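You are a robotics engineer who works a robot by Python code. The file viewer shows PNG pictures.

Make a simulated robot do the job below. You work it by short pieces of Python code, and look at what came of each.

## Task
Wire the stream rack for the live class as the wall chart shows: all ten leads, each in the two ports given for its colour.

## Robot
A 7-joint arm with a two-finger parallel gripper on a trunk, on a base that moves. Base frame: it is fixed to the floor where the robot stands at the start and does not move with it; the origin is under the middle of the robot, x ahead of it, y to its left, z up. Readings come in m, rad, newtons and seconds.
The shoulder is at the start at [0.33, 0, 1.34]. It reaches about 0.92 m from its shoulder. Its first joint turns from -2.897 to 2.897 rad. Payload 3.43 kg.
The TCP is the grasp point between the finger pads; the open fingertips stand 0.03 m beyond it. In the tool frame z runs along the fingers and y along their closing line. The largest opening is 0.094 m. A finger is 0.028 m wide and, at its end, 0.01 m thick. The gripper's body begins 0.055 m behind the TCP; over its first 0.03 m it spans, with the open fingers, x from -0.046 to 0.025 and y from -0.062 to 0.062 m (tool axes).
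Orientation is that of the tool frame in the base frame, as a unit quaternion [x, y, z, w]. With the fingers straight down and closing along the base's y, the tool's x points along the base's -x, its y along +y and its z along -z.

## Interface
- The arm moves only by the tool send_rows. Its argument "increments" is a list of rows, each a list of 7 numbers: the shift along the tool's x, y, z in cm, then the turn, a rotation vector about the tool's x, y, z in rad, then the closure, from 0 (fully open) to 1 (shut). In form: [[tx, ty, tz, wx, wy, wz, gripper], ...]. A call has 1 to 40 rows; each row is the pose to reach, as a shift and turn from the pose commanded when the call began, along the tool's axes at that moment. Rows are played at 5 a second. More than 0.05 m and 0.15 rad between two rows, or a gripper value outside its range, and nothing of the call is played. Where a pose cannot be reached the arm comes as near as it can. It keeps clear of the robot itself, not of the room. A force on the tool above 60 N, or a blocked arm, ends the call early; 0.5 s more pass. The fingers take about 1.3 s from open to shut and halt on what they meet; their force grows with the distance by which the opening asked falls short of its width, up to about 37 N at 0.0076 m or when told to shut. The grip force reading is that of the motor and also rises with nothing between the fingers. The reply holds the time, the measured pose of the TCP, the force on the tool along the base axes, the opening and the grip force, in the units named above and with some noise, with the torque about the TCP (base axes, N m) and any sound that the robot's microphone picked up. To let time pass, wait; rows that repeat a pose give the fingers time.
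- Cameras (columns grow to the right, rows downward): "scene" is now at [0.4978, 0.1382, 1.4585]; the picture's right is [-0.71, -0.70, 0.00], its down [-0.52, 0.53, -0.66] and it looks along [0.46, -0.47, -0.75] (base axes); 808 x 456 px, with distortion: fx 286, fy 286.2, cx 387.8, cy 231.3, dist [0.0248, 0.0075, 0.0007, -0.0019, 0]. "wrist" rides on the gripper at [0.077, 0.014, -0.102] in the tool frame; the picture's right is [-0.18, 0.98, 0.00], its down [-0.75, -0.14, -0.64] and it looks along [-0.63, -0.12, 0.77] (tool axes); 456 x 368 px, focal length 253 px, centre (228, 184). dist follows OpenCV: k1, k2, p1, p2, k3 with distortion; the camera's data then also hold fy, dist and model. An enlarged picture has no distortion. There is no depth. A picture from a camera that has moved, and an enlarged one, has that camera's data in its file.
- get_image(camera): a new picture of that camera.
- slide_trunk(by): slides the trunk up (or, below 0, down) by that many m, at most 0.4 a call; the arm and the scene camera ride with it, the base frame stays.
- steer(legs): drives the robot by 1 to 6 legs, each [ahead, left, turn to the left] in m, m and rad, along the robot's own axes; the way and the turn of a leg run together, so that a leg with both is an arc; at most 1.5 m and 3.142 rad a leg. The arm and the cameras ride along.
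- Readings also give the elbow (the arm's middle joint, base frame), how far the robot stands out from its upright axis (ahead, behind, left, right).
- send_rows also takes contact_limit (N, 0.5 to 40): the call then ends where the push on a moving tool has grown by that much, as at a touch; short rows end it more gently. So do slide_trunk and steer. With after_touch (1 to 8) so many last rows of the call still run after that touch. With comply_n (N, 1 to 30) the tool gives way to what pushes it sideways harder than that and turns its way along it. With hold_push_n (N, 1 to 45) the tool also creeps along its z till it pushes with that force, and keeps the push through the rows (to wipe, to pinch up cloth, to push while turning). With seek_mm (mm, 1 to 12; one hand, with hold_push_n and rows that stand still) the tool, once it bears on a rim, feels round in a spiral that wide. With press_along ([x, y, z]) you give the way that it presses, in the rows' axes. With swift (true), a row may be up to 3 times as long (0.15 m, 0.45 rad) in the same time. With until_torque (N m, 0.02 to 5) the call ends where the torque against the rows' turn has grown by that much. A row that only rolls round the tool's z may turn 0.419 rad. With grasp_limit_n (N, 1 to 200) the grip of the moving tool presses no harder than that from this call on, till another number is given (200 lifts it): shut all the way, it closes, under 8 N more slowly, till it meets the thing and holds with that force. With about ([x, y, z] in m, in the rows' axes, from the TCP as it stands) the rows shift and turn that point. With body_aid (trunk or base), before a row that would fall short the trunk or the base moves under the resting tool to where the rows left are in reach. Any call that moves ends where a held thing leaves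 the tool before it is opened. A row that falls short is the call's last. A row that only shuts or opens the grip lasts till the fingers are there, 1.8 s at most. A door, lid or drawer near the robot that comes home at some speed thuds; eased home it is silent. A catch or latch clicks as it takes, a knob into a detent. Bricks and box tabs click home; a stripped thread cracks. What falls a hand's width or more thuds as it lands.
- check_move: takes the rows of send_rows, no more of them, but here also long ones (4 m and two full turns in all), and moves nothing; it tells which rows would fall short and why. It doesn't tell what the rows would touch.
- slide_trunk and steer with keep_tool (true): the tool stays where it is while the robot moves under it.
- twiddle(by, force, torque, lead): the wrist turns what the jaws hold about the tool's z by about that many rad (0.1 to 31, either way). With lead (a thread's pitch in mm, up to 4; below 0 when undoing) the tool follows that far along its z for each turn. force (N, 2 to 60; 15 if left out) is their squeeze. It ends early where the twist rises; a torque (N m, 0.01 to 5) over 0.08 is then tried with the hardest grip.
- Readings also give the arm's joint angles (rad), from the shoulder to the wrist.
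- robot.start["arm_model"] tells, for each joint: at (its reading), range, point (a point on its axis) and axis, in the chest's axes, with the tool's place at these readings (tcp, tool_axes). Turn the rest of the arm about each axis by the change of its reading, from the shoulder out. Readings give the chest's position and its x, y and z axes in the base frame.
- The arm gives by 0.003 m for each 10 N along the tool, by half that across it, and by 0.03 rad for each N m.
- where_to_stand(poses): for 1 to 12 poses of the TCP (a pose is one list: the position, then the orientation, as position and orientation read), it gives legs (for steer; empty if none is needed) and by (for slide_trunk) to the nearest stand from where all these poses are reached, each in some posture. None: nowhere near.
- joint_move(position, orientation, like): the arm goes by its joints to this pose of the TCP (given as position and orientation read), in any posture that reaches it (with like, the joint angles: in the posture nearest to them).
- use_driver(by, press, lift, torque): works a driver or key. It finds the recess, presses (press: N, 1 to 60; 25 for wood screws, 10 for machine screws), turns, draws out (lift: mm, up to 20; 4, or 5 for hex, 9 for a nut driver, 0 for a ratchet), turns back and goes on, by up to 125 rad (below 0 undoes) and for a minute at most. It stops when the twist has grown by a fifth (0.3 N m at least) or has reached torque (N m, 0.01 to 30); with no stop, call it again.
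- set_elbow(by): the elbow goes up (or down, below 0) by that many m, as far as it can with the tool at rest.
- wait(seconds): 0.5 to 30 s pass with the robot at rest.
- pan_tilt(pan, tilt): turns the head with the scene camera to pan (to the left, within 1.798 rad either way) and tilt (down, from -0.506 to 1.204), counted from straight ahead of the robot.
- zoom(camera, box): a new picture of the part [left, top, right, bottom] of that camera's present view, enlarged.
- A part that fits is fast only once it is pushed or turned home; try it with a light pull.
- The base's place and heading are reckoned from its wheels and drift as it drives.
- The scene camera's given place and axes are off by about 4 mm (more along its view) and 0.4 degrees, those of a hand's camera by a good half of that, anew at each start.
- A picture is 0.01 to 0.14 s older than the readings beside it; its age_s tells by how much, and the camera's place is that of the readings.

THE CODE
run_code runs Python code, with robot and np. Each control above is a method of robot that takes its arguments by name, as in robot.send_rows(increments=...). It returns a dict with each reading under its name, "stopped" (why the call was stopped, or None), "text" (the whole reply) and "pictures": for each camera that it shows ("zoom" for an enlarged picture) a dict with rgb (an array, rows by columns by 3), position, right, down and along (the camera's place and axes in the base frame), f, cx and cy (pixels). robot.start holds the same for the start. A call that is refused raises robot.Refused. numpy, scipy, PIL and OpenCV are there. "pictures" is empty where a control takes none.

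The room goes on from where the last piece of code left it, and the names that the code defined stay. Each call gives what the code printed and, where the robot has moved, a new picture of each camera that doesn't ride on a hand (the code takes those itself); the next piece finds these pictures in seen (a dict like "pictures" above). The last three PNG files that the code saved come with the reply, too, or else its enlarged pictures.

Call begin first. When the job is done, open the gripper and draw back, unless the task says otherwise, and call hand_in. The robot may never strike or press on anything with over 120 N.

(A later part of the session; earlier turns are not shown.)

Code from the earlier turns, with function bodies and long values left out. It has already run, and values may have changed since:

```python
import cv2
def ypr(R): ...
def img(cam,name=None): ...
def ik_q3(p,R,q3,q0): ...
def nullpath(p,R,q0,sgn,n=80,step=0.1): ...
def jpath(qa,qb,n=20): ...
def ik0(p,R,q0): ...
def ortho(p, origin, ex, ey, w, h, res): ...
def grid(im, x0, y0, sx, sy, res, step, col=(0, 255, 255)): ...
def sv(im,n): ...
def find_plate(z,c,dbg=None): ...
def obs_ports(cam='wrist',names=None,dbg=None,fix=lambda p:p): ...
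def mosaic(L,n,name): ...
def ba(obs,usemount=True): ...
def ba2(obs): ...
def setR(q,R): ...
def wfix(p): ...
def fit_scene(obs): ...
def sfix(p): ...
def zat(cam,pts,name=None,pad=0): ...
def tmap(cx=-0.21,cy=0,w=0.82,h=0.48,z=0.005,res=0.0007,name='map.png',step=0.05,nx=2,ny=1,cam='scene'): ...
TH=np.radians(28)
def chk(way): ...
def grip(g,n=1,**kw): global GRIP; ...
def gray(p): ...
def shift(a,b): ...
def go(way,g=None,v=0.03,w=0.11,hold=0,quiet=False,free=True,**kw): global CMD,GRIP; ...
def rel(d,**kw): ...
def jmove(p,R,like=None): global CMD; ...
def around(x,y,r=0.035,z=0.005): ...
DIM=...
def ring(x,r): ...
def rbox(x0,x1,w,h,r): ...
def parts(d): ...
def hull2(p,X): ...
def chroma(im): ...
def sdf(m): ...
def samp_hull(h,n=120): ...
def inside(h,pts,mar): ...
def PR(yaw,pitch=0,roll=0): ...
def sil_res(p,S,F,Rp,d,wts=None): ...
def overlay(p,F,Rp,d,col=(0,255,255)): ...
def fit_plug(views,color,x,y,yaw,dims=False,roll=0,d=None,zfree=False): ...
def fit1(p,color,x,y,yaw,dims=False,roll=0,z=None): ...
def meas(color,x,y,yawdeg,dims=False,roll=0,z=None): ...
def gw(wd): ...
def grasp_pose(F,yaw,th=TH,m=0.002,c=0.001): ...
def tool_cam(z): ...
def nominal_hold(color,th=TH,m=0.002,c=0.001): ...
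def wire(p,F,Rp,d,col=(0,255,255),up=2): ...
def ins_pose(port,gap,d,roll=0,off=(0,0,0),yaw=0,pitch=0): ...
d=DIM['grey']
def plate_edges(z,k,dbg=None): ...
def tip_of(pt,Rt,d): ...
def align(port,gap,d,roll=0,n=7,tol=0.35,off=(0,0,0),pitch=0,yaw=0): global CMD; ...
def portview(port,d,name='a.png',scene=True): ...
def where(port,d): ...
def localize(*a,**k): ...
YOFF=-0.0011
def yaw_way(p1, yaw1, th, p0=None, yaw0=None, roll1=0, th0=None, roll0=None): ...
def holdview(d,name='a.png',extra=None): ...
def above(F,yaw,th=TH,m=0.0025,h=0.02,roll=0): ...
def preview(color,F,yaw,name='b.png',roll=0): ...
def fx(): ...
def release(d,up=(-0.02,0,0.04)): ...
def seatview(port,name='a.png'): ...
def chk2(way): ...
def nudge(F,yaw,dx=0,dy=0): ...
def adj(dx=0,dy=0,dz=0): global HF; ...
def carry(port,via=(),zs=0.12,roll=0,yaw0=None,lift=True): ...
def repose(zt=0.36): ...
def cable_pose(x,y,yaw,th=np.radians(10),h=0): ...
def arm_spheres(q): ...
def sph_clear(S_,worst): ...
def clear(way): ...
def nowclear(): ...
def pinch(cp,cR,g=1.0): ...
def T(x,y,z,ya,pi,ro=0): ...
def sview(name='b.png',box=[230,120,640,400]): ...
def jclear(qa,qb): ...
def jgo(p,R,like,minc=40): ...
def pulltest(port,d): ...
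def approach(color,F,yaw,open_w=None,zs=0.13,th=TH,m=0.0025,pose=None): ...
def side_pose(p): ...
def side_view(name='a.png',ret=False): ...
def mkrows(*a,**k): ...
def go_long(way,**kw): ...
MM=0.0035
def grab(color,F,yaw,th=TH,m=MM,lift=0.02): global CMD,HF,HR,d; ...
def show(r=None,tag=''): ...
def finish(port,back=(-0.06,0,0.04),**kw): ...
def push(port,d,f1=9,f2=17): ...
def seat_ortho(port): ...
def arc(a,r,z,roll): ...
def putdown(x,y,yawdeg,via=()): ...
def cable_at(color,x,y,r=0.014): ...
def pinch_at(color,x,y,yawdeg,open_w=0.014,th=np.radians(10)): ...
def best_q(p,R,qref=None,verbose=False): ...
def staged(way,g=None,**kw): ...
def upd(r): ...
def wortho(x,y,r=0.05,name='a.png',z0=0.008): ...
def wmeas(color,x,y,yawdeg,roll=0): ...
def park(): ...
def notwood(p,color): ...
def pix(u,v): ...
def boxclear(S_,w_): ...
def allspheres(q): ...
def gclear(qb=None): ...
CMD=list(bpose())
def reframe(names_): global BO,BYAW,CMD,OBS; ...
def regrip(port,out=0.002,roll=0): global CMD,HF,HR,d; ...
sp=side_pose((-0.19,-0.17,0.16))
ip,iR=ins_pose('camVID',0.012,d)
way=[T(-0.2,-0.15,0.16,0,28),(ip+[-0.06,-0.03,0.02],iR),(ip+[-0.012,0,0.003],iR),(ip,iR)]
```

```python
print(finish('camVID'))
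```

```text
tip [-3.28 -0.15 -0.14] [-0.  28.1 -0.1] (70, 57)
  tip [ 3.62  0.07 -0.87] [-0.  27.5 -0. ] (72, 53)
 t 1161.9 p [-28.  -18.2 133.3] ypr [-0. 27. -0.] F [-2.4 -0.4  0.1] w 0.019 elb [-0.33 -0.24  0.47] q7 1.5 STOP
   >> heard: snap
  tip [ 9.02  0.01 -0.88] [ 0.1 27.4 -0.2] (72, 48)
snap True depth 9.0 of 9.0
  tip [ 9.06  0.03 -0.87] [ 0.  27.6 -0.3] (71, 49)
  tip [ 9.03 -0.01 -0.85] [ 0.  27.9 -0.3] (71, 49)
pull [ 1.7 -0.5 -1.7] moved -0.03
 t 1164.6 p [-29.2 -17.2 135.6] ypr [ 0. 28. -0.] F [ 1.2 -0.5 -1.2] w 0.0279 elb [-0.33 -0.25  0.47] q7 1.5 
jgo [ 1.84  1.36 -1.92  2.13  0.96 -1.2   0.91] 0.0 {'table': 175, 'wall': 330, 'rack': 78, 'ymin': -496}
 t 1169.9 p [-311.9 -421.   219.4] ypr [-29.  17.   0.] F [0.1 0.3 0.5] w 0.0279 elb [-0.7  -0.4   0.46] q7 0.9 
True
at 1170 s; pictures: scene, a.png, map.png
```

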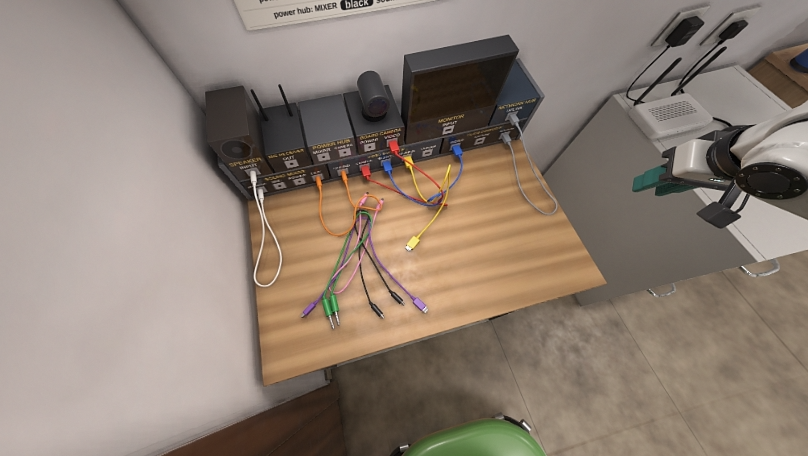

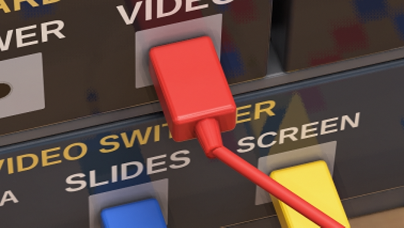

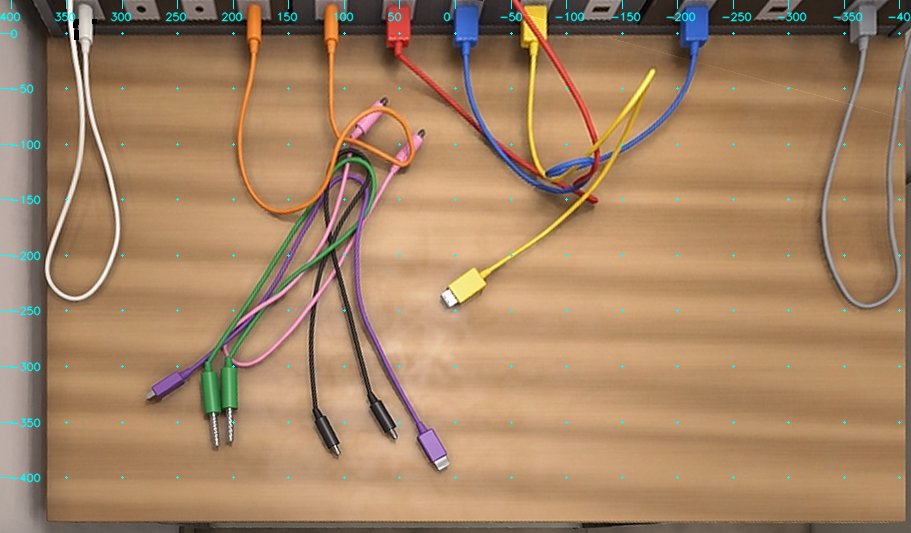

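```python
z=zat('scene',[[a,b,0.005] for a in(-0.21,-0.09) for b in(0.05,0.16)]); sv(cv2.resize(z['rgb'],None,fx=1.7,fy=1.7,interpolation=cv2.INTER_CUBIC),'a.png')
z=zat('scene',[[a,b,0.005] for a in(-0.32,-0.18) for b in(0.09,0.25)]); sv(cv2.resize(z['rgb'],None,fx=1.7,fy=1.7,interpolation=cv2.INTER_CUBIC),'b.png')
```

```text
at 1170 s; pictures: a.png, b.png
```

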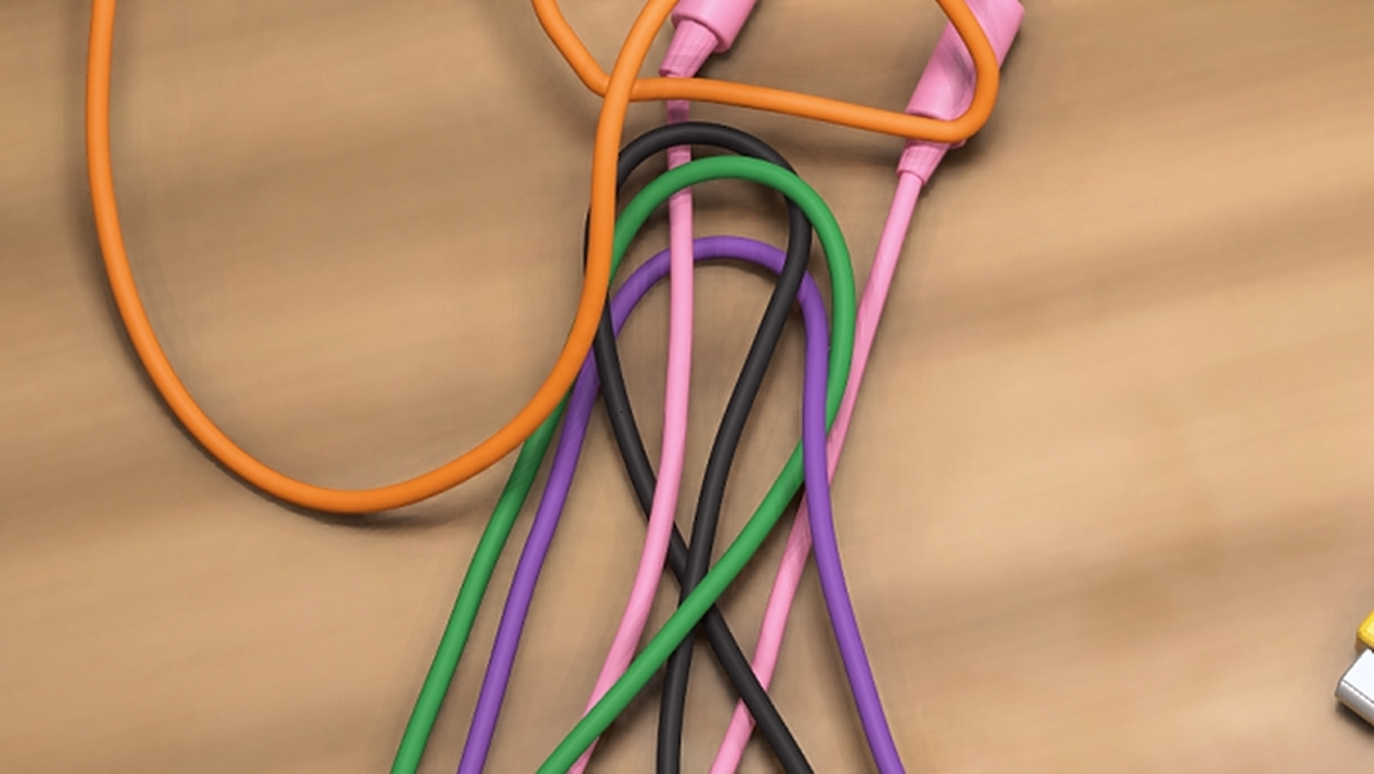

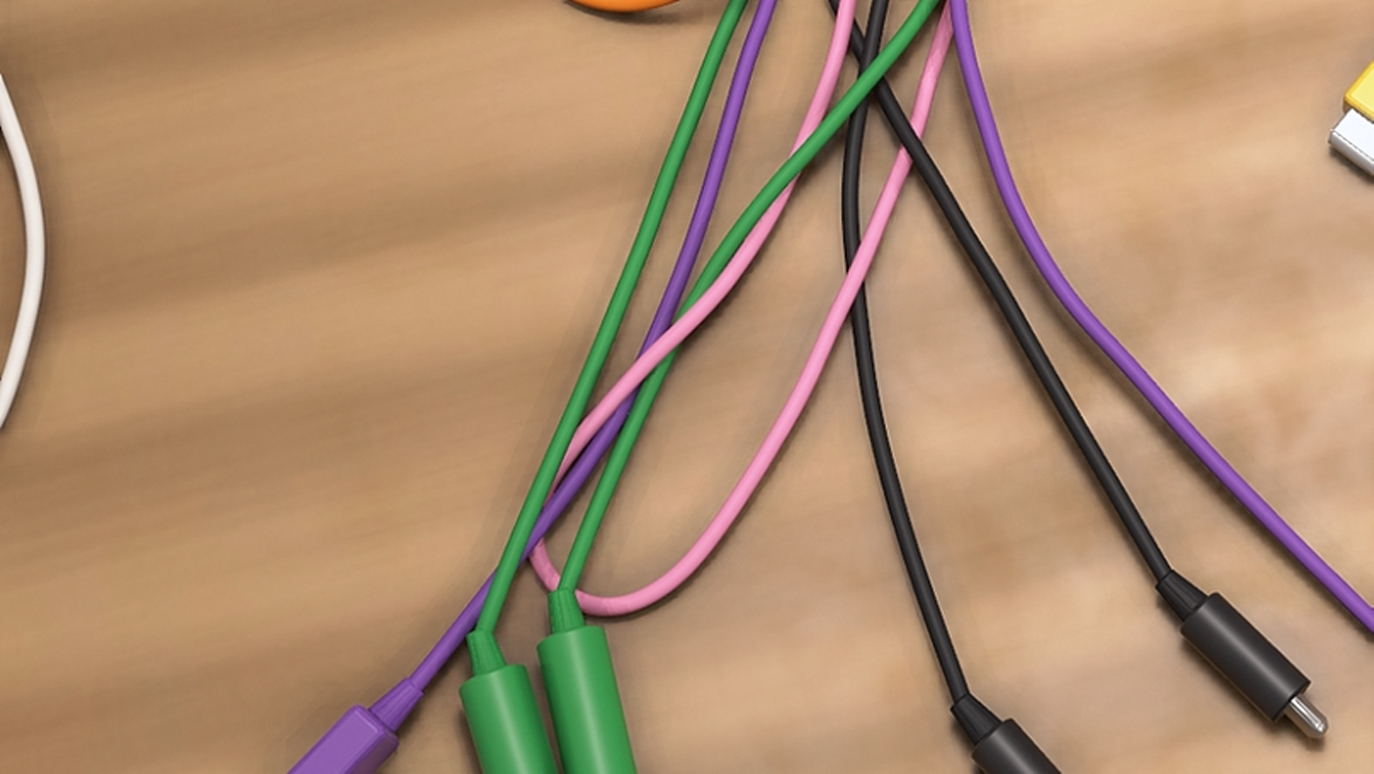

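```python
F,yaw,im0=meas('purple',-383,14,-155)
gp,gR=above(F,yaw,TH,MM); print(best_q(gp,gR,verbose=True))
sv(im0,'a.png')
```

```text
purple [-383.4   14.7    4.5] -149.9 err 1.65 
(np.float64(0.38807216152850194), array([ 0.623 ,  1.1286, -2.1823,  1.986 ,  1.3129, -1.5207, -2.1533]), array([-0.3556, -0.2231,  0.3813]))
[ 0.623   1.1286 -2.1823  1.986   1.3129 -1.5207 -2.1533]
at 1170 s; pictures: a.png
```

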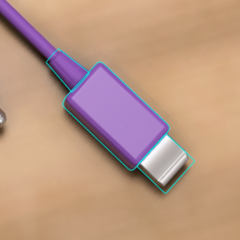

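```python
if approach('purple',F,yaw,open_w=0.026,m=MM):
    F2,yaw2,im=wmeas('purple',F[0]*1000,F[1]*1000,np.degrees(yaw))
    pre=preview('purple',F,yaw,None); sv(np.hstack([cv2.resize(im,(368,368)),pre]),'a.png')
```

```text
jgo [ 0.66  1.23 -2.07  2.16  1.43 -1.62 -2.07] 0.0 {'table': 92, 'wall': 250, 'rack': 171, 'ymin': -489}
 t 1174.2 p [-356.8   29.6  129.8] ypr [-150.   28.    0.] F [0.1 0.1 0.4] w 0.0279 elb [-0.35 -0.24  0.42] q7 -2.1 
chk: every row is in reach {'table': 84, 'wall': 252, 'rack': 215, 'atable': 176, 'awall': 250, 'arack': 216}
 t 1176.0 p [-356.7   30.7   54. ] ypr [-150.   28.   -0.] F [ 0.1 -0.  -0.1] w 0.0258 elb [-0.36 -0.22  0.38] q7 -2.2 
purple [-393.9   10.7    4.5] -149.8 err 1.41
at 1176 s; pictures: scene, a.png
```

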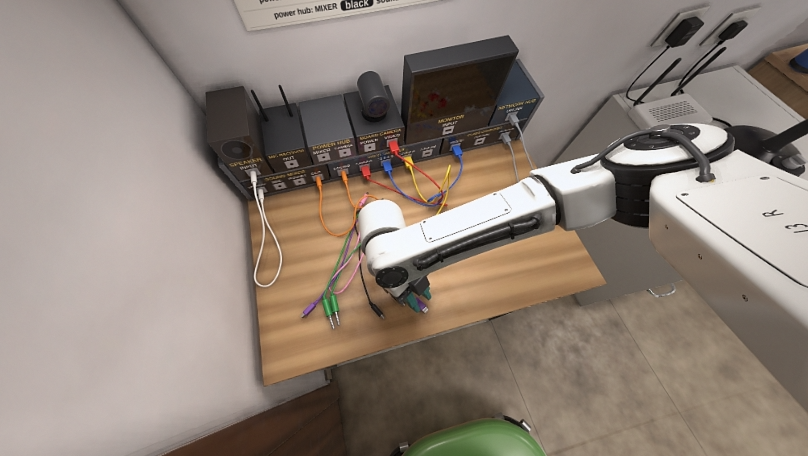

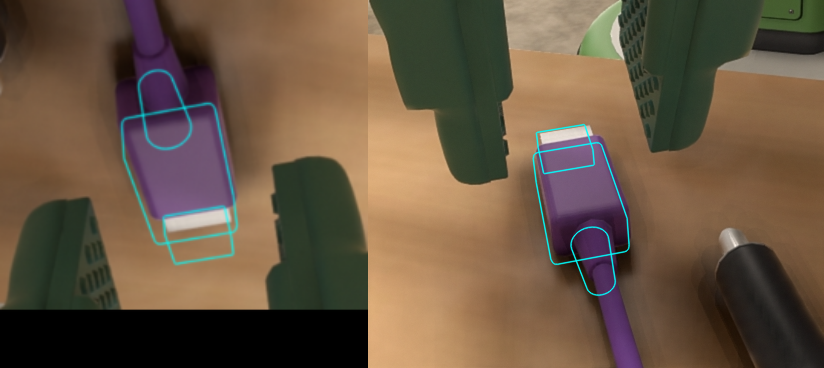

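```python
F3=nudge(F,yaw,1.0,-0.5)
print(grab('purple',F3,yaw))
```

```text
t 1179.5 p [-357.9   27.5   33. ] ypr [-150.   28.   -0.] F [-0.   0.3  1.7] w 0.0258 elb [-0.36 -0.22  0.37] q7 -2.2 STOP
touch at -0.1 mm
 t 1180.2 p [-357.7   27.6   33.3] ypr [-150.   28.    0.] F [-0.3 -0.1  1.6] w 0.0148 elb [-0.36 -0.22  0.37] q7 -2.2 
px/mm 10.6
True
at 1181 s; pictures: scene, a.png
```

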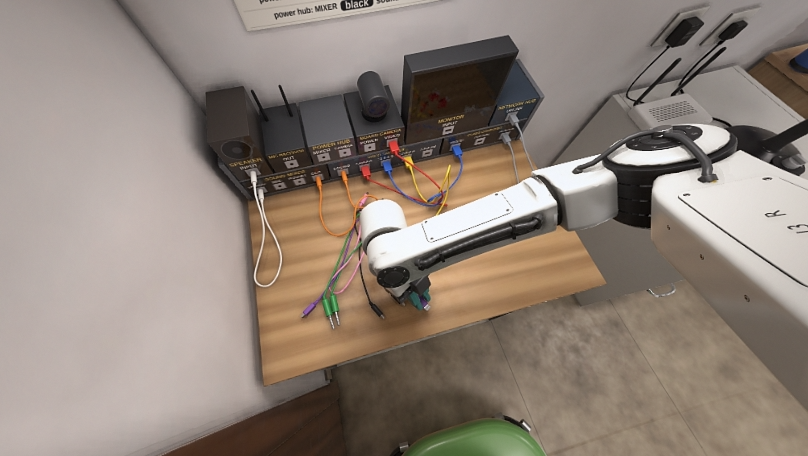

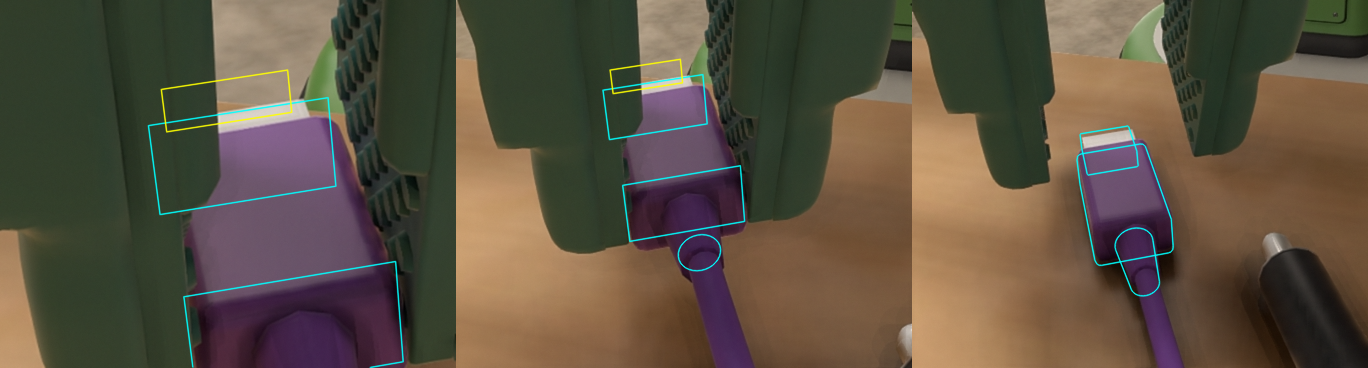

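```python
y0=np.radians(210)
way=[(CMD[0]+[0.02,0,0.04],CMD[1])]
way+=yaw_way((-0.28,0.02,0.13),np.radians(100),TH,p0=way[0][0],yaw0=y0)
way+=yaw_way((-0.25,0.0,0.15),0,TH,p0=(-0.28,0.02,0.13),yaw0=np.radians(100),th0=TH)
if chk2(way) and staged(way,contact_limit=4):
    sp=side_pose((-0.21,-0.02,0.16)); print(np.round(sp[0],3),np.degrees(ypr(sp[1])))
    if chk2([sp]):
        r=go(sp,contact_limit=4,hold=2); print(nowclear()); side_view('a.png')
```

```text
chk: every row is in reach {'table': 90, 'wall': 253, 'rack': 163, 'atable': 181, 'awall': 251, 'arack': 163}
 t 1194.2 p [-251.7   -0.1  149.5] ypr [ 0. 28. -0.] F [ 0.3  0.4 -0.4] w 0.0148 elb [-0.61 -0.17  0.21] q7 0.7 
{'table': 214, 'wall': 284, 'rack': 292}
[-0.237 -0.05   0.156] [60.8132 85.1645 59.9473]
chk: every row is in reach {'table': 92, 'wall': 333, 'rack': 219, 'atable': 106, 'awall': 330, 'arack': 266}
 t 1197.3 p [-236.9  -48.5  156.3] ypr [62. 86. 60.] F [-0.1  0.5  0. ] w 0.0148 elb [-0.66 -0.24  0.24] q7 -0.4 
{'table': 106, 'wall': 544, 'rack': 265}
finger shift mm [-0.86 -2.87]
at 1197 s; pictures: scene, a.png
```

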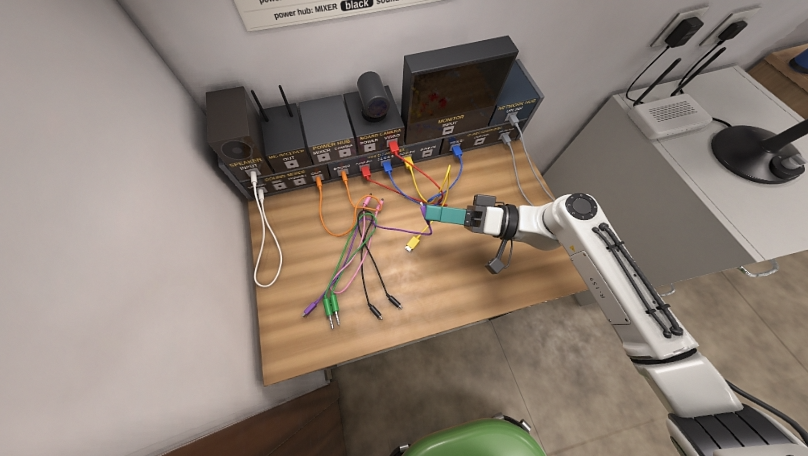

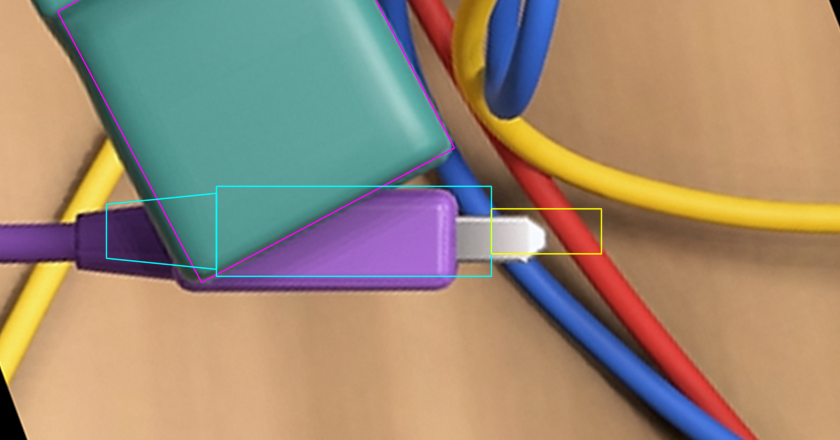

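```python
DIM['usb'].update(H=0.0102,Lt=0.009)
adj(-3.4,0,-0.8)
side_view('b.png')
go(T(-0.22,-0.02,0.15,0,28),contact_limit=4)
holdview(d)
```

```text
finger shift mm [-0.86 -2.85]
 t 1200.4 p [-219.9  -19.2  149.6] ypr [-0. 28. -0.] F [ 0.3  0.1 -0.3] w 0.0148 elb [-0.58 -0.21  0.23] q7 0.8 
px/mm 10.8
at 1200 s; pictures: scene, b.png, a.png
```

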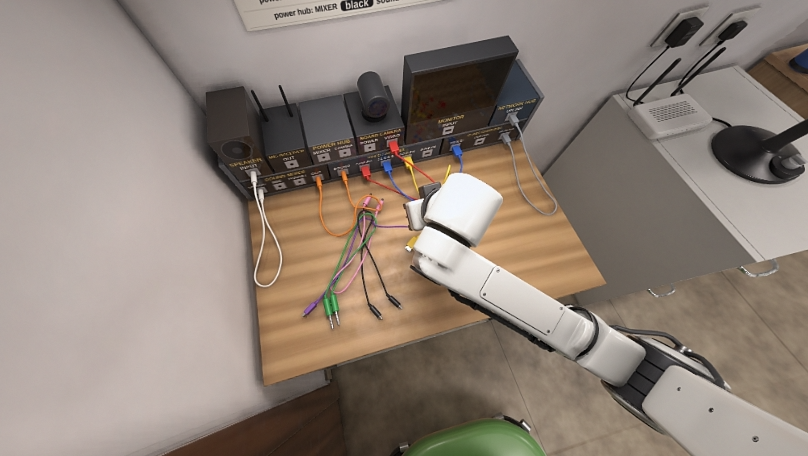

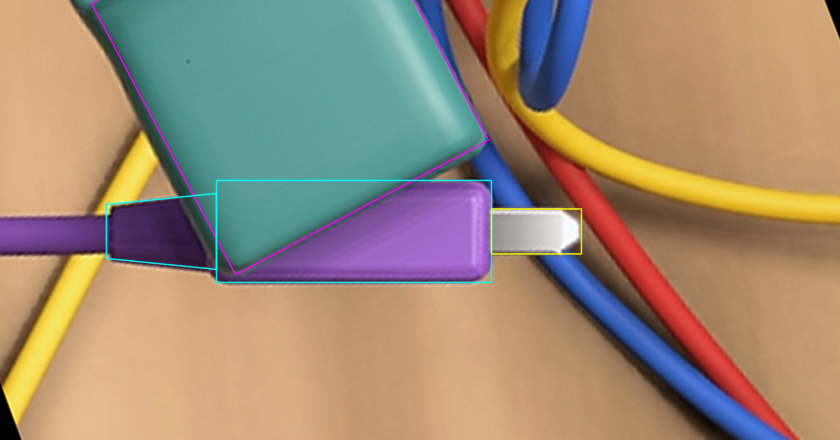

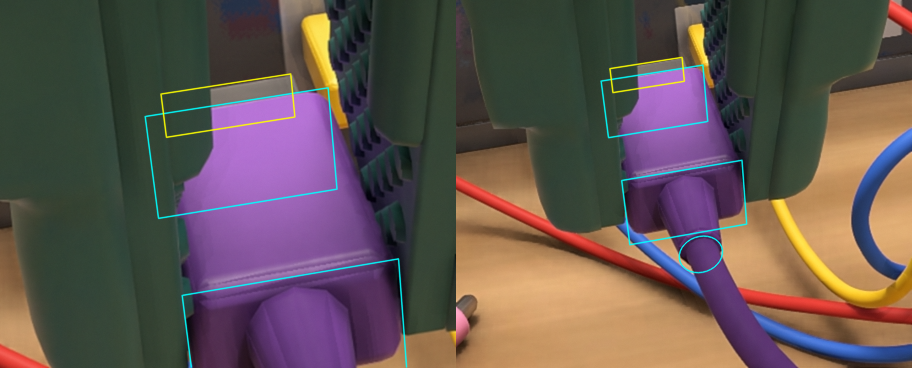

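```python
ip,iR=ins_pose('swSTR',0.010,d)
way=[T(-0.13,-0.07,0.16,0,28),(ip+[-0.02,0,0.09],iR),(ip+[-0.005,0,0.03],iR),(ip,iR)]
if chk2(way) and staged(way,contact_limit=4):
    w=img('wrist')['rgb'][::-1,::-1]; sv(w,'b.png')
    print(align('swSTR',0.003,d,n=9,tol=0.35)); portview('swSTR',d)
```

```text
chk: every row is in reach {'table': 95, 'wall': 339, 'rack': 45, 'atable': 173, 'awall': 316, 'arack': 84}
 t 1213.3 p [ -45.3 -120.2   63.7] ypr [-0. 28.  0.] F [-1.4 -0.1 -0.9] w 0.0148 elb [-0.47 -0.22  0.27] q7 0.6 
{'table': 176, 'wall': 402, 'rack': 85}
  err [-7.2  -1.35  0.48] [-0.04  0.28  0.05] (54, 32)
  err [ 0.09  0.11 -0.16] [-0.03  0.35  0.04] (53, 35)
True
tip [-2.91  0.11 -0.16] (53, 34)
at 1214 s; pictures: scene, b.png, a.png
```

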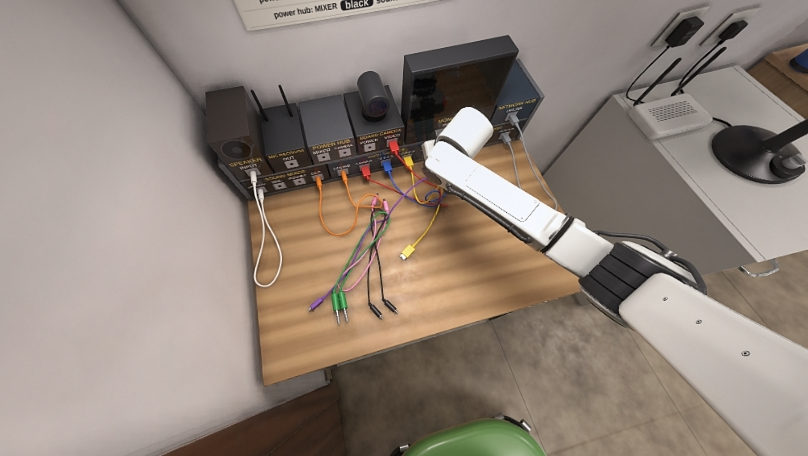

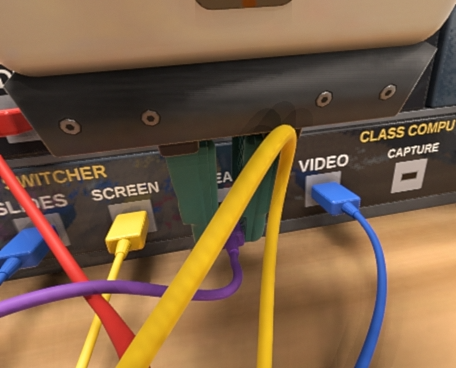

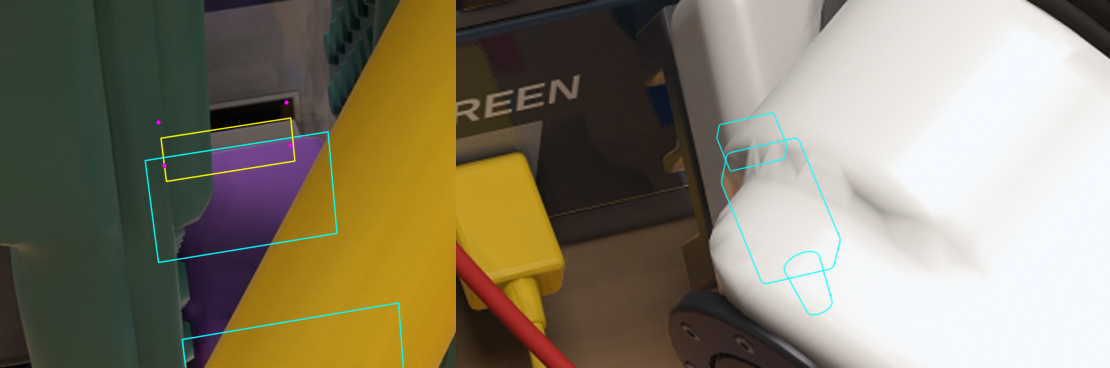

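```python
e=where('swSTR',d)
r=rel([0.0105,0,0],v=0.0006,contact_limit=10,free=False); e=where('swSTR',d); print(fx())
portview('swSTR',d,scene=False)
```

```text
tip [-2.91  0.1  -0.16] [-0.  28.3  0. ] (53, 34)
 t 1217.9 p [ -30.9 -117.4   63.2] ypr [-0. 28.  0.] F [-9.3  0.3  1.7] w 0.0148 elb [-0.45 -0.22  0.28] q7 0.6 
  tip [ 4.09  0.28 -0.77] [-0.1 27.6  0.1] (50, 30)
[-9.4632  0.4678  1.85  ]
tip [ 4.09  0.27 -0.76] (50, 28)
at 1218 s; pictures: scene, a.png
```

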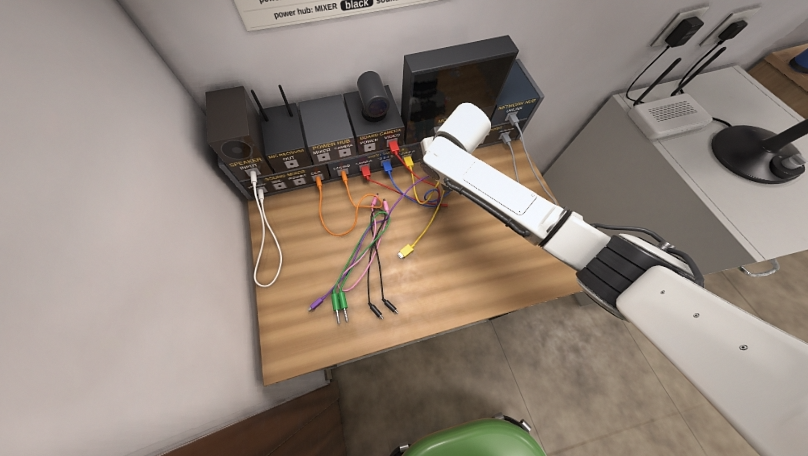

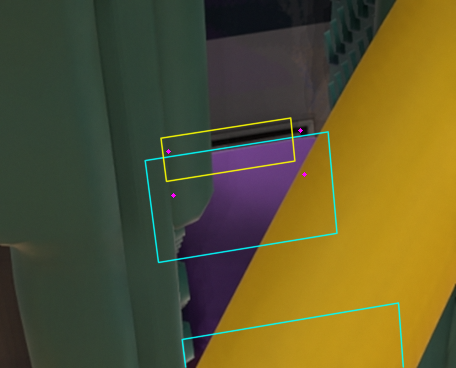

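```python
r=rel([0.0085,0,0],v=0.0006,contact_limit=9,free=False); e=where('swSTR',d); print(fx())
portview('swSTR',d,scene=False)
```

```text
t 1221.9 p [ -25.2 -117.8   63.8] ypr [-0. 27. -0.] F [-2.3  0.   0. ] w 0.0148 elb [-0.44 -0.21  0.28] q7 0.6 STOP
   >> heard: snap
  tip [ 8.97  0.45 -0.79] [-0.1 27.2 -0.2] (45, 29)
[-4.1902 -0.7409 -0.67  ]
tip [ 9.02  0.45 -0.75] (46, 30)
at 1222 s; pictures: scene, a.png
```

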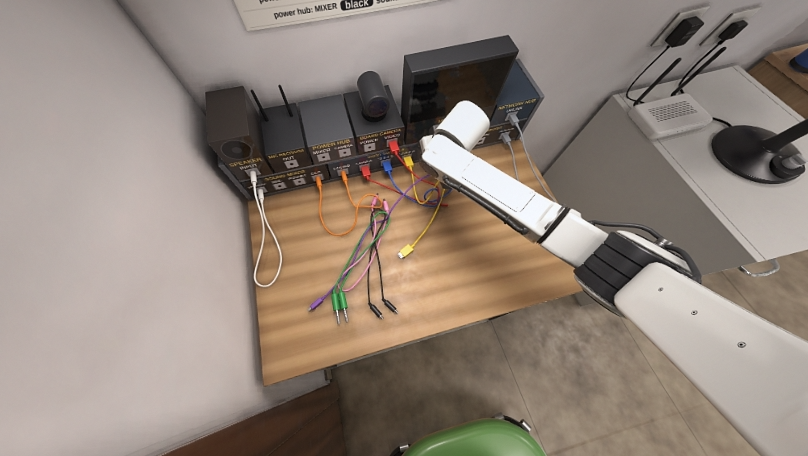

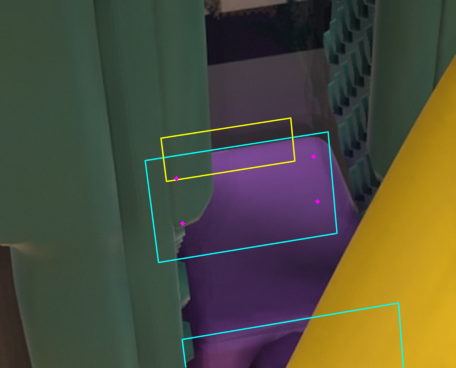

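```python
print(pulltest('swSTR',d))
release(d); go((CMD[0]+np.array((-0.02,0,0.09)),CMD[1]),contact_limit=4,quiet=True); park()
sv(cv2.resize(seat_ortho('swSTR'),(450,450),interpolation=cv2.INTER_CUBIC),'a.png'); tmap(res=0.0009)
```

```text
tip [ 9.03  0.46 -0.76] [-0.2 27.6  0. ] (46, 30)
  tip [ 8.97  0.46 -0.69] [-0.1 28.2  0.2] (41, 29)
pull [ 6.2  0.5 -3. ] moved -0.07
True
 t 1226.3 p [ -25.2 -117.9   63.6] ypr [-0. 28.  0.] F [ 0.  -0.3 -0.5] w 0.024 elb [-0.45 -0.21  0.28] q7 0.6 
jgo [ 1.83  1.36 -1.92  2.13  0.96 -1.21  0.91] 0.0 {'table': 155, 'wall': 404, 'rack': 37, 'ymin': -488}
not moved
chk: every row is in reach {'table': 205, 'wall': 441, 'rack': 84, 'atable': 196, 'awall': 410, 'arack': 137}
 t 1235.7 p [-309.6 -421.   218.8] ypr [-28.  18.   0.] F [-0.3 -0.4  0.2] w 0.024 elb [-0.67 -0.31  0.29] q7 0.5 
{'table': 307, 'wall': 609, 'rack': 348}
jgo [ 1.83  1.36 -1.92  2.13  0.96 -1.21  0.91] 0.0 {'table': 179, 'wall': 609, 'rack': 259, 'ymin': -488}
 t 1237.6 p [-309.9 -420.5  219.1] ypr [-28.  17.  -0.] F [ 0.3 -0.7 -0.1] w 0.024 elb [-0.7  -0.4   0.46] q7 0.9
at 1238 s; pictures: scene, a.png, map.png
```

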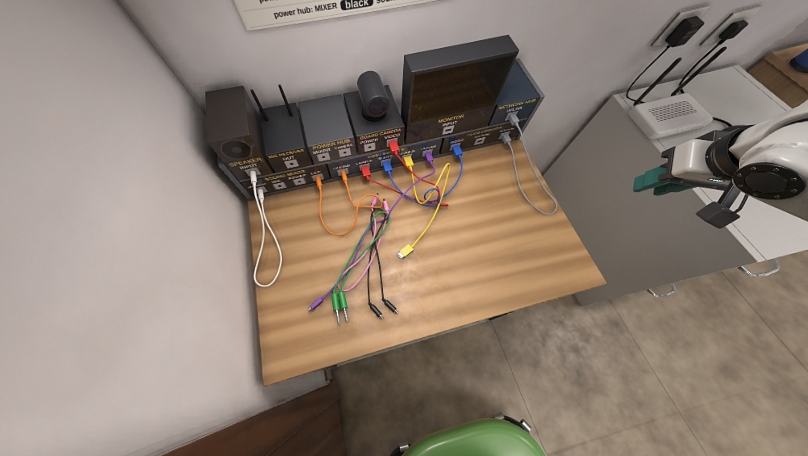

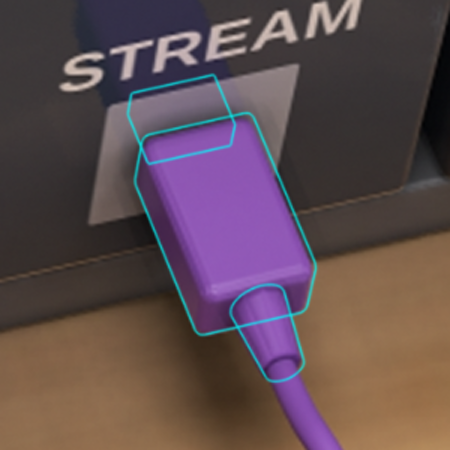

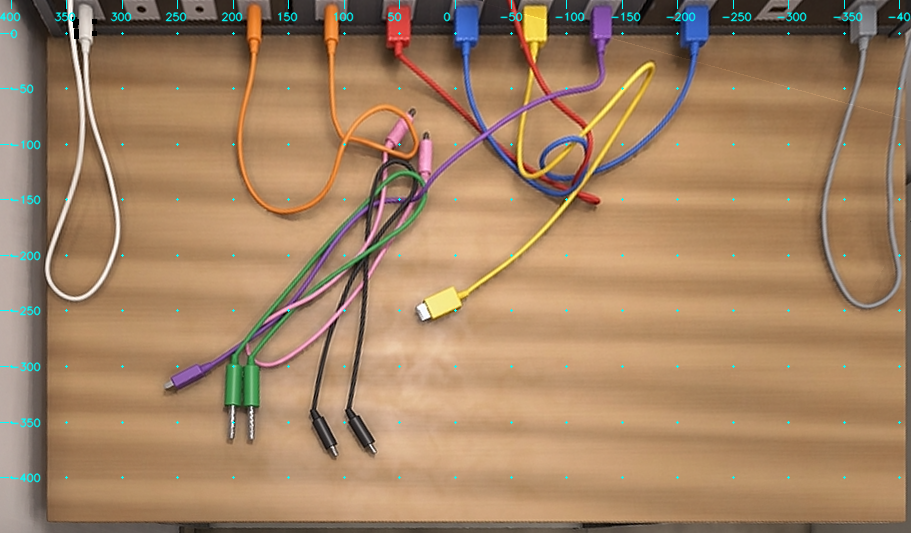

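```python
F,yaw,im0=meas('yellow',-247,24,113)
if approach('yellow',F,yaw,open_w=0.029,m=MM):
    pre=preview('yellow',F,yaw,None); sv(np.hstack([cv2.resize(im0,(368,368)),pre]),'a.png')
```

```text
yellow [-249.9   25.3    5.4] 113.9 err 0.2 
jgo [ 0.99  1.22 -1.98  1.99  1.51 -1.08 -1.04] 0.0 {'table': 92, 'wall': 356, 'rack': 142, 'ymin': -489}
 t 1240.5 p [-239.1   -3.2  131.6] ypr [114.  28.   0.] F [-0.3  0.1 -0.1] w 0.024 elb [-0.43 -0.33  0.41] q7 -1.0 
chk: every row is in reach {'table': 84, 'wall': 371, 'rack': 144, 'atable': 176, 'awall': 389, 'arack': 142}
 t 1242.2 p [-238.6   -2.2   53.3] ypr [114.  28.   0.] F [-0.   0.1  0.1] w 0.0288 elb [-0.43 -0.3   0.37] q7 -1.1
at 1242 s; pictures: scene, a.png
```

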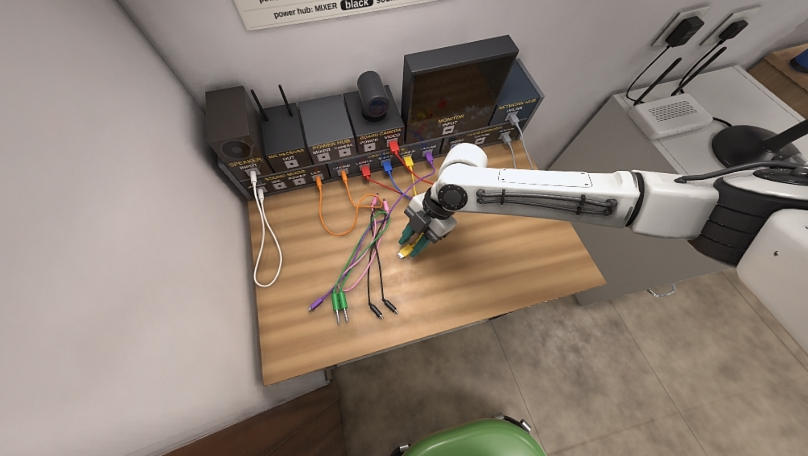

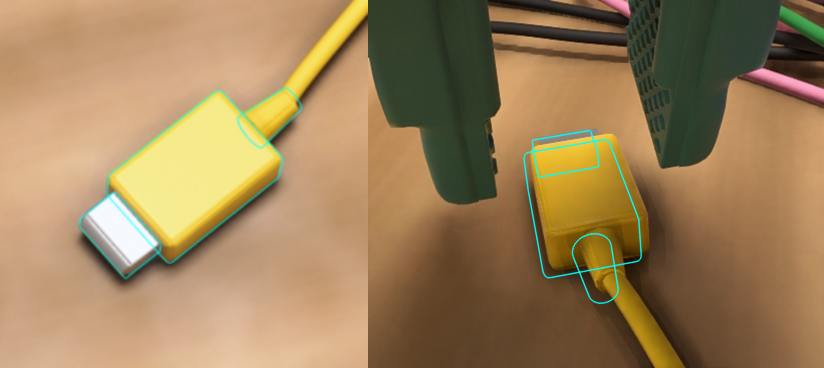

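```python
F3=nudge(F,yaw,0,-1.2)
print(grab('yellow',F3,yaw))
```

```text
t 1245.5 p [-239.1   -3.3   33.6] ypr [114.  28.  -0.] F [ 0.6 -0.2  1.4] w 0.0288 elb [-0.43 -0.3   0.36] q7 -1.2 STOP
touch at 0.5 mm
 t 1246.5 p [-238.8   -3.4   33.6] ypr [114.  28.   0.] F [-0.1 -0.1  1.2] w 0.0188 elb [-0.43 -0.3   0.36] q7 -1.2 
px/mm 10.7
True
at 1248 s; pictures: scene, a.png
```

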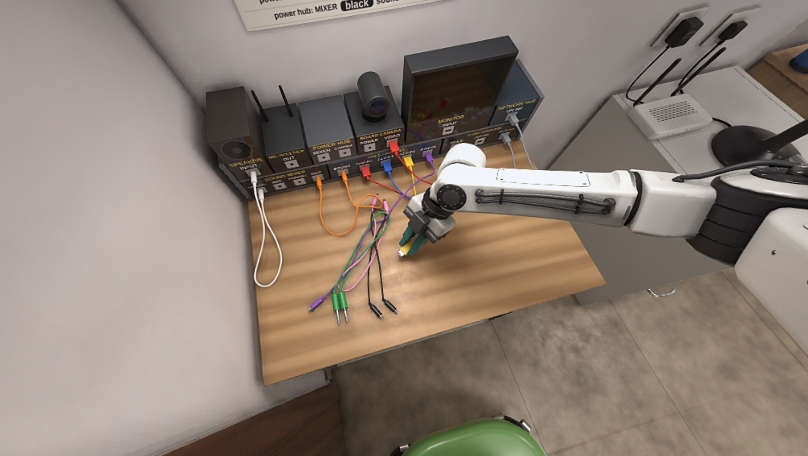

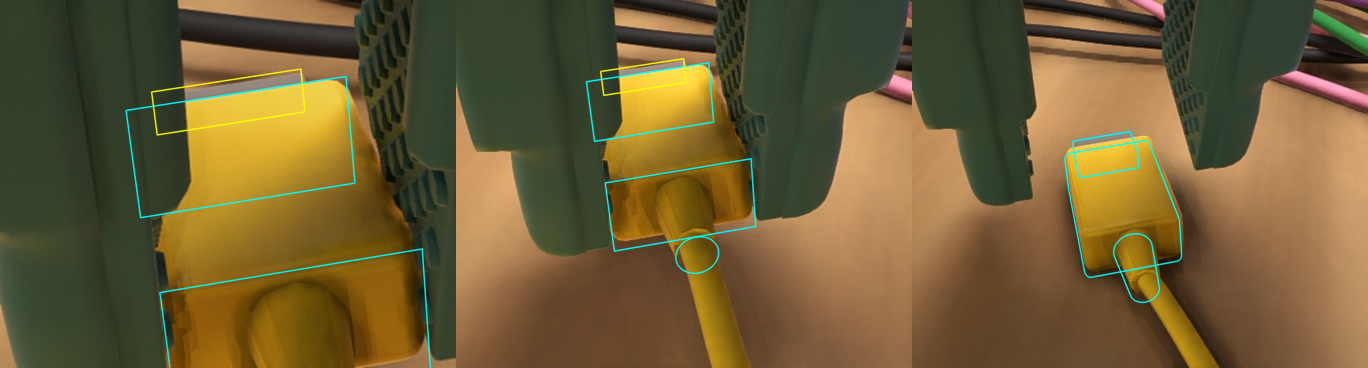

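```python
way=[(CMD[0]+[-0.01,-0.02,0.05],CMD[1])]
way+=yaw_way((-0.26,-0.12,0.16),0,TH,p0=way[0][0])
if chk2(way) and staged(way,contact_limit=4):
    sp=side_pose((-0.22,-0.17,0.17))
    if chk2([sp]):
        r=go(sp,contact_limit=4,hold=2); print(nowclear()); side_view('a.png')
```

```text
chk: every row is in reach {'table': 92, 'wall': 374, 'rack': 146, 'atable': 184, 'awall': 392, 'arack': 144}
 t 1256.7 p [-259.5 -119.8  159.2] ypr [-0. 28.  0.] F [-0.6 -0.2 -0.2] w 0.0189 elb [-0.65 -0.27  0.26] q7 0.7 
{'table': 239, 'wall': 405, 'rack': 301}
chk: every row is in reach {'table': 132, 'wall': 454, 'rack': 233, 'atable': 177, 'awall': 444, 'arack': 279}
 t 1260.5 p [-248.1 -198.6  173.8] ypr [39. 61. 52.] F [-0.2  0.3  0.4] w 0.0189 elb [-0.67 -0.31  0.29] q7 -0.4 
{'table': 177, 'wall': 613, 'rack': 280}
finger shift mm [-0.64 -3.33]
at 1261 s; pictures: scene, a.png
```

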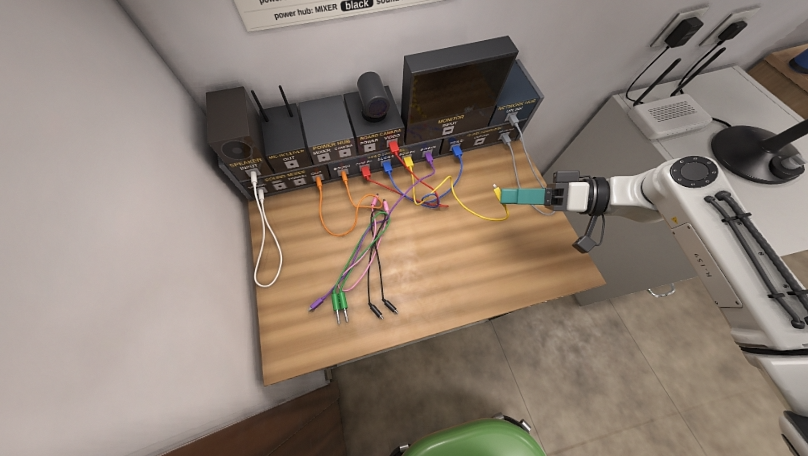

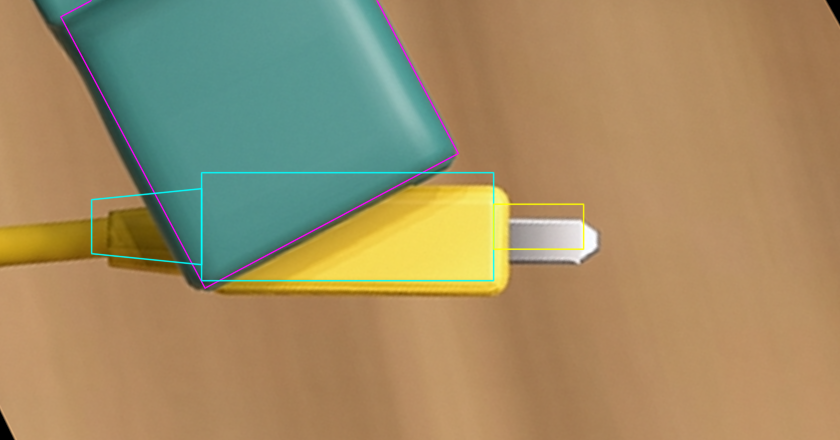

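```python
adj(1.5,0,-1.4)
ip,iR=ins_pose('monIN',0.012,d)
way=[T(-0.23,-0.17,0.17,0,28),(ip+[-0.06,0.0,0.03],iR),(ip+[-0.012,0,0.003],iR),(ip,iR)]
if chk2(way) and staged(way,contact_limit=4):
    sv(img('wrist')['rgb'][::-1,::-1],'b.png')
    print(align('monIN',0.003,d,n=9,tol=0.35)); portview('monIN',d)
```

```text
chk: every row is in reach {'table': 143, 'wall': 476, 'rack': 52, 'atable': 203, 'awall': 450, 'arack': 92}
 t 1272.0 p [ -51.5 -162.2  133.1] ypr [-0. 28. -0.] F [-0.1 -1.   0.5] w 0.0186 elb [-0.47 -0.28  0.32] q7 0.7 
{'table': 240, 'wall': 448, 'rack': 91}
  err [-9.23  0.42 -0.87] [0.31 0.02 0.05] (61, 45)
  err [ 0.87 -0.32 -0.05] [-0.32 -0.26 -0.  ] (62, 43)
True
tip [-2.13 -0.32 -0.05] (62, 43)
at 1273 s; pictures: scene, b.png, a.png
```

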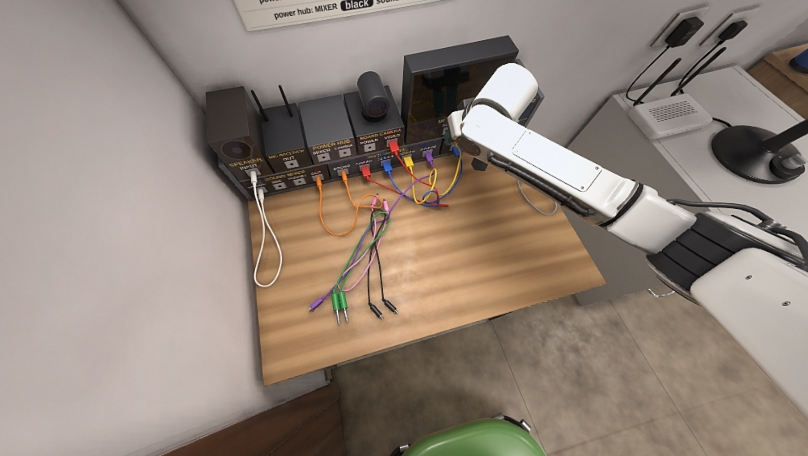

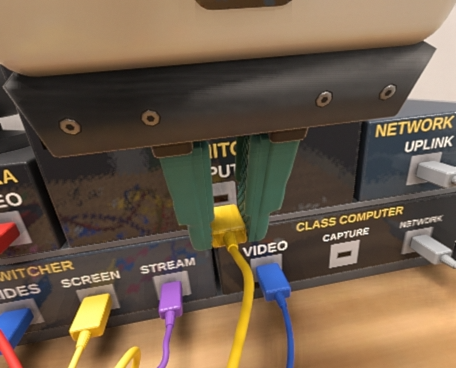

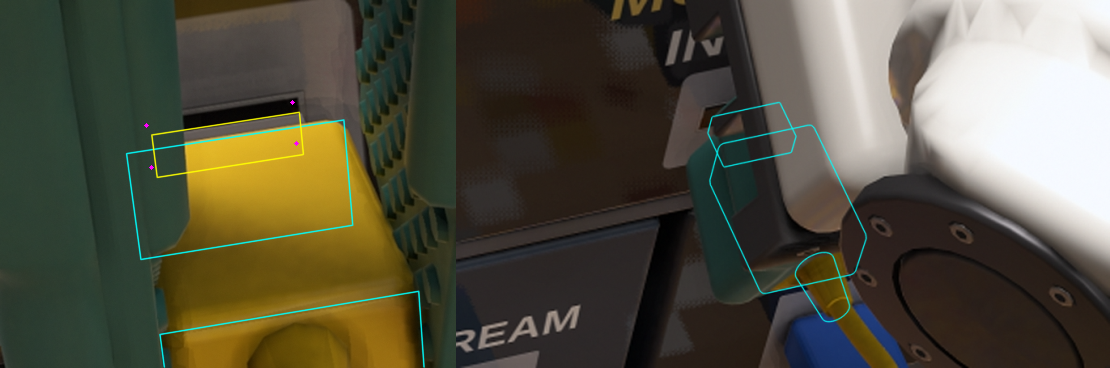

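```python
print(finish('monIN'))
```

```text
tip [-2.13 -0.33 -0.05] [ 0.  27.7  0.3] (62, 42)
  tip [ 3.46 -0.18 -0.54] [ 0.2 27.4  0.4] (67, 42)
 t 1280.3 p [ -29.1 -163.1  135.6] ypr [-0. 27.  0.] F [-4.7  0.6 -1.5] w 0.0186 elb [-0.44 -0.28  0.33] q7 0.7 STOP
   >> heard: snap
  tip [ 8.98 -0.13 -0.59] [-0.1 26.9  0.4] (67, 41)
snap True depth 9.0 of 9.0
  tip [ 9.14 -0.03 -0.68] [ 0.3 27.5  0.2] (66, 42)
  tip [ 8.97 -0.08 -0.51] [ 0.5 27.8  0.2] (67, 42)
pull [ 3.2  1.8 -4.4] moved -0.17
 t 1283.6 p [ -30.8 -165.2  136.8] ypr [ 0. 28.  0.] F [ 0.4  1.2 -2.4] w 0.0279 elb [-0.45 -0.28  0.33] q7 0.7 
jgo [ 1.84  1.36 -1.92  2.13  0.96 -1.2   0.91] 0.0 {'table': 176, 'wall': 453, 'rack': 79, 'ymin': -488}
 t 1288.1 p [-309.7 -419.2  219.7] ypr [-29.  17.   0.] F [ 0.5 -0.6 -0.3] w 0.0279 elb [-0.7  -0.41  0.46] q7 0.9 
True
at 1288 s; pictures: scene, a.png, map.png
```

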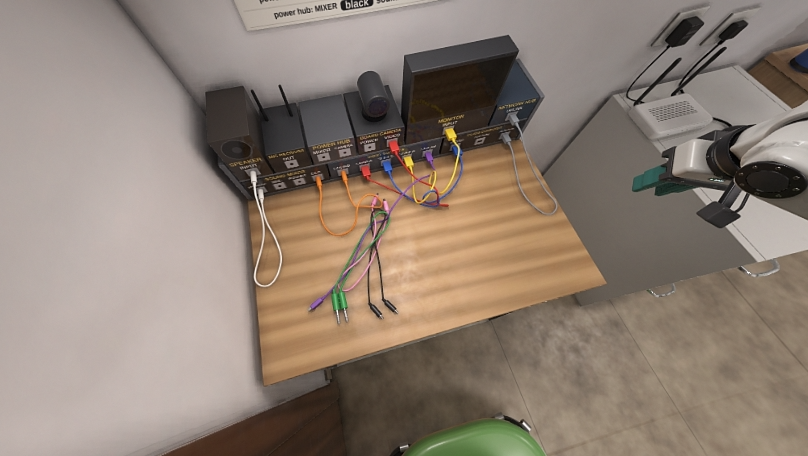

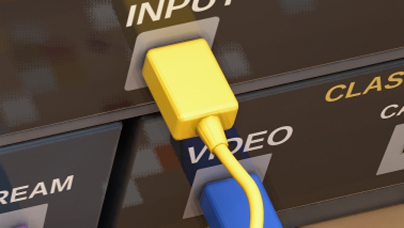

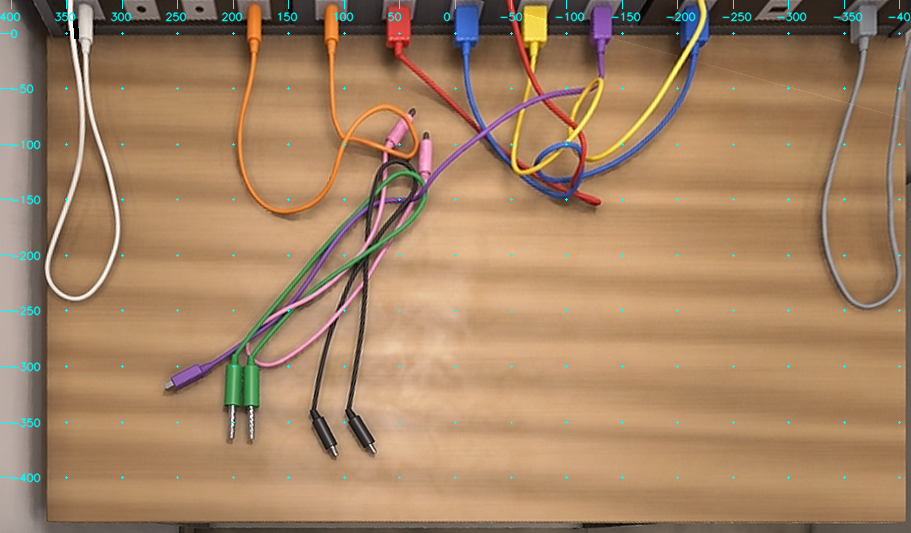

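```python
o=tmap(cx=-0.31,cy=0.2,w=0.17,h=0.15,z=0.007,res=0.0002,step=0.01,nx=1,ny=1,name='a.png')
z=zat('scene',[[a,b,0.005] for a in(-0.23,-0.08) for b in(0.0,0.14)]); sv(cv2.resize(z['rgb'],None,fx=1.5,fy=1.5,interpolation=cv2.INTER_CUBIC),'b.png')
print(YOFF)
```

```text
-0.0011
at 1288 s; pictures: a.png, b.png
```

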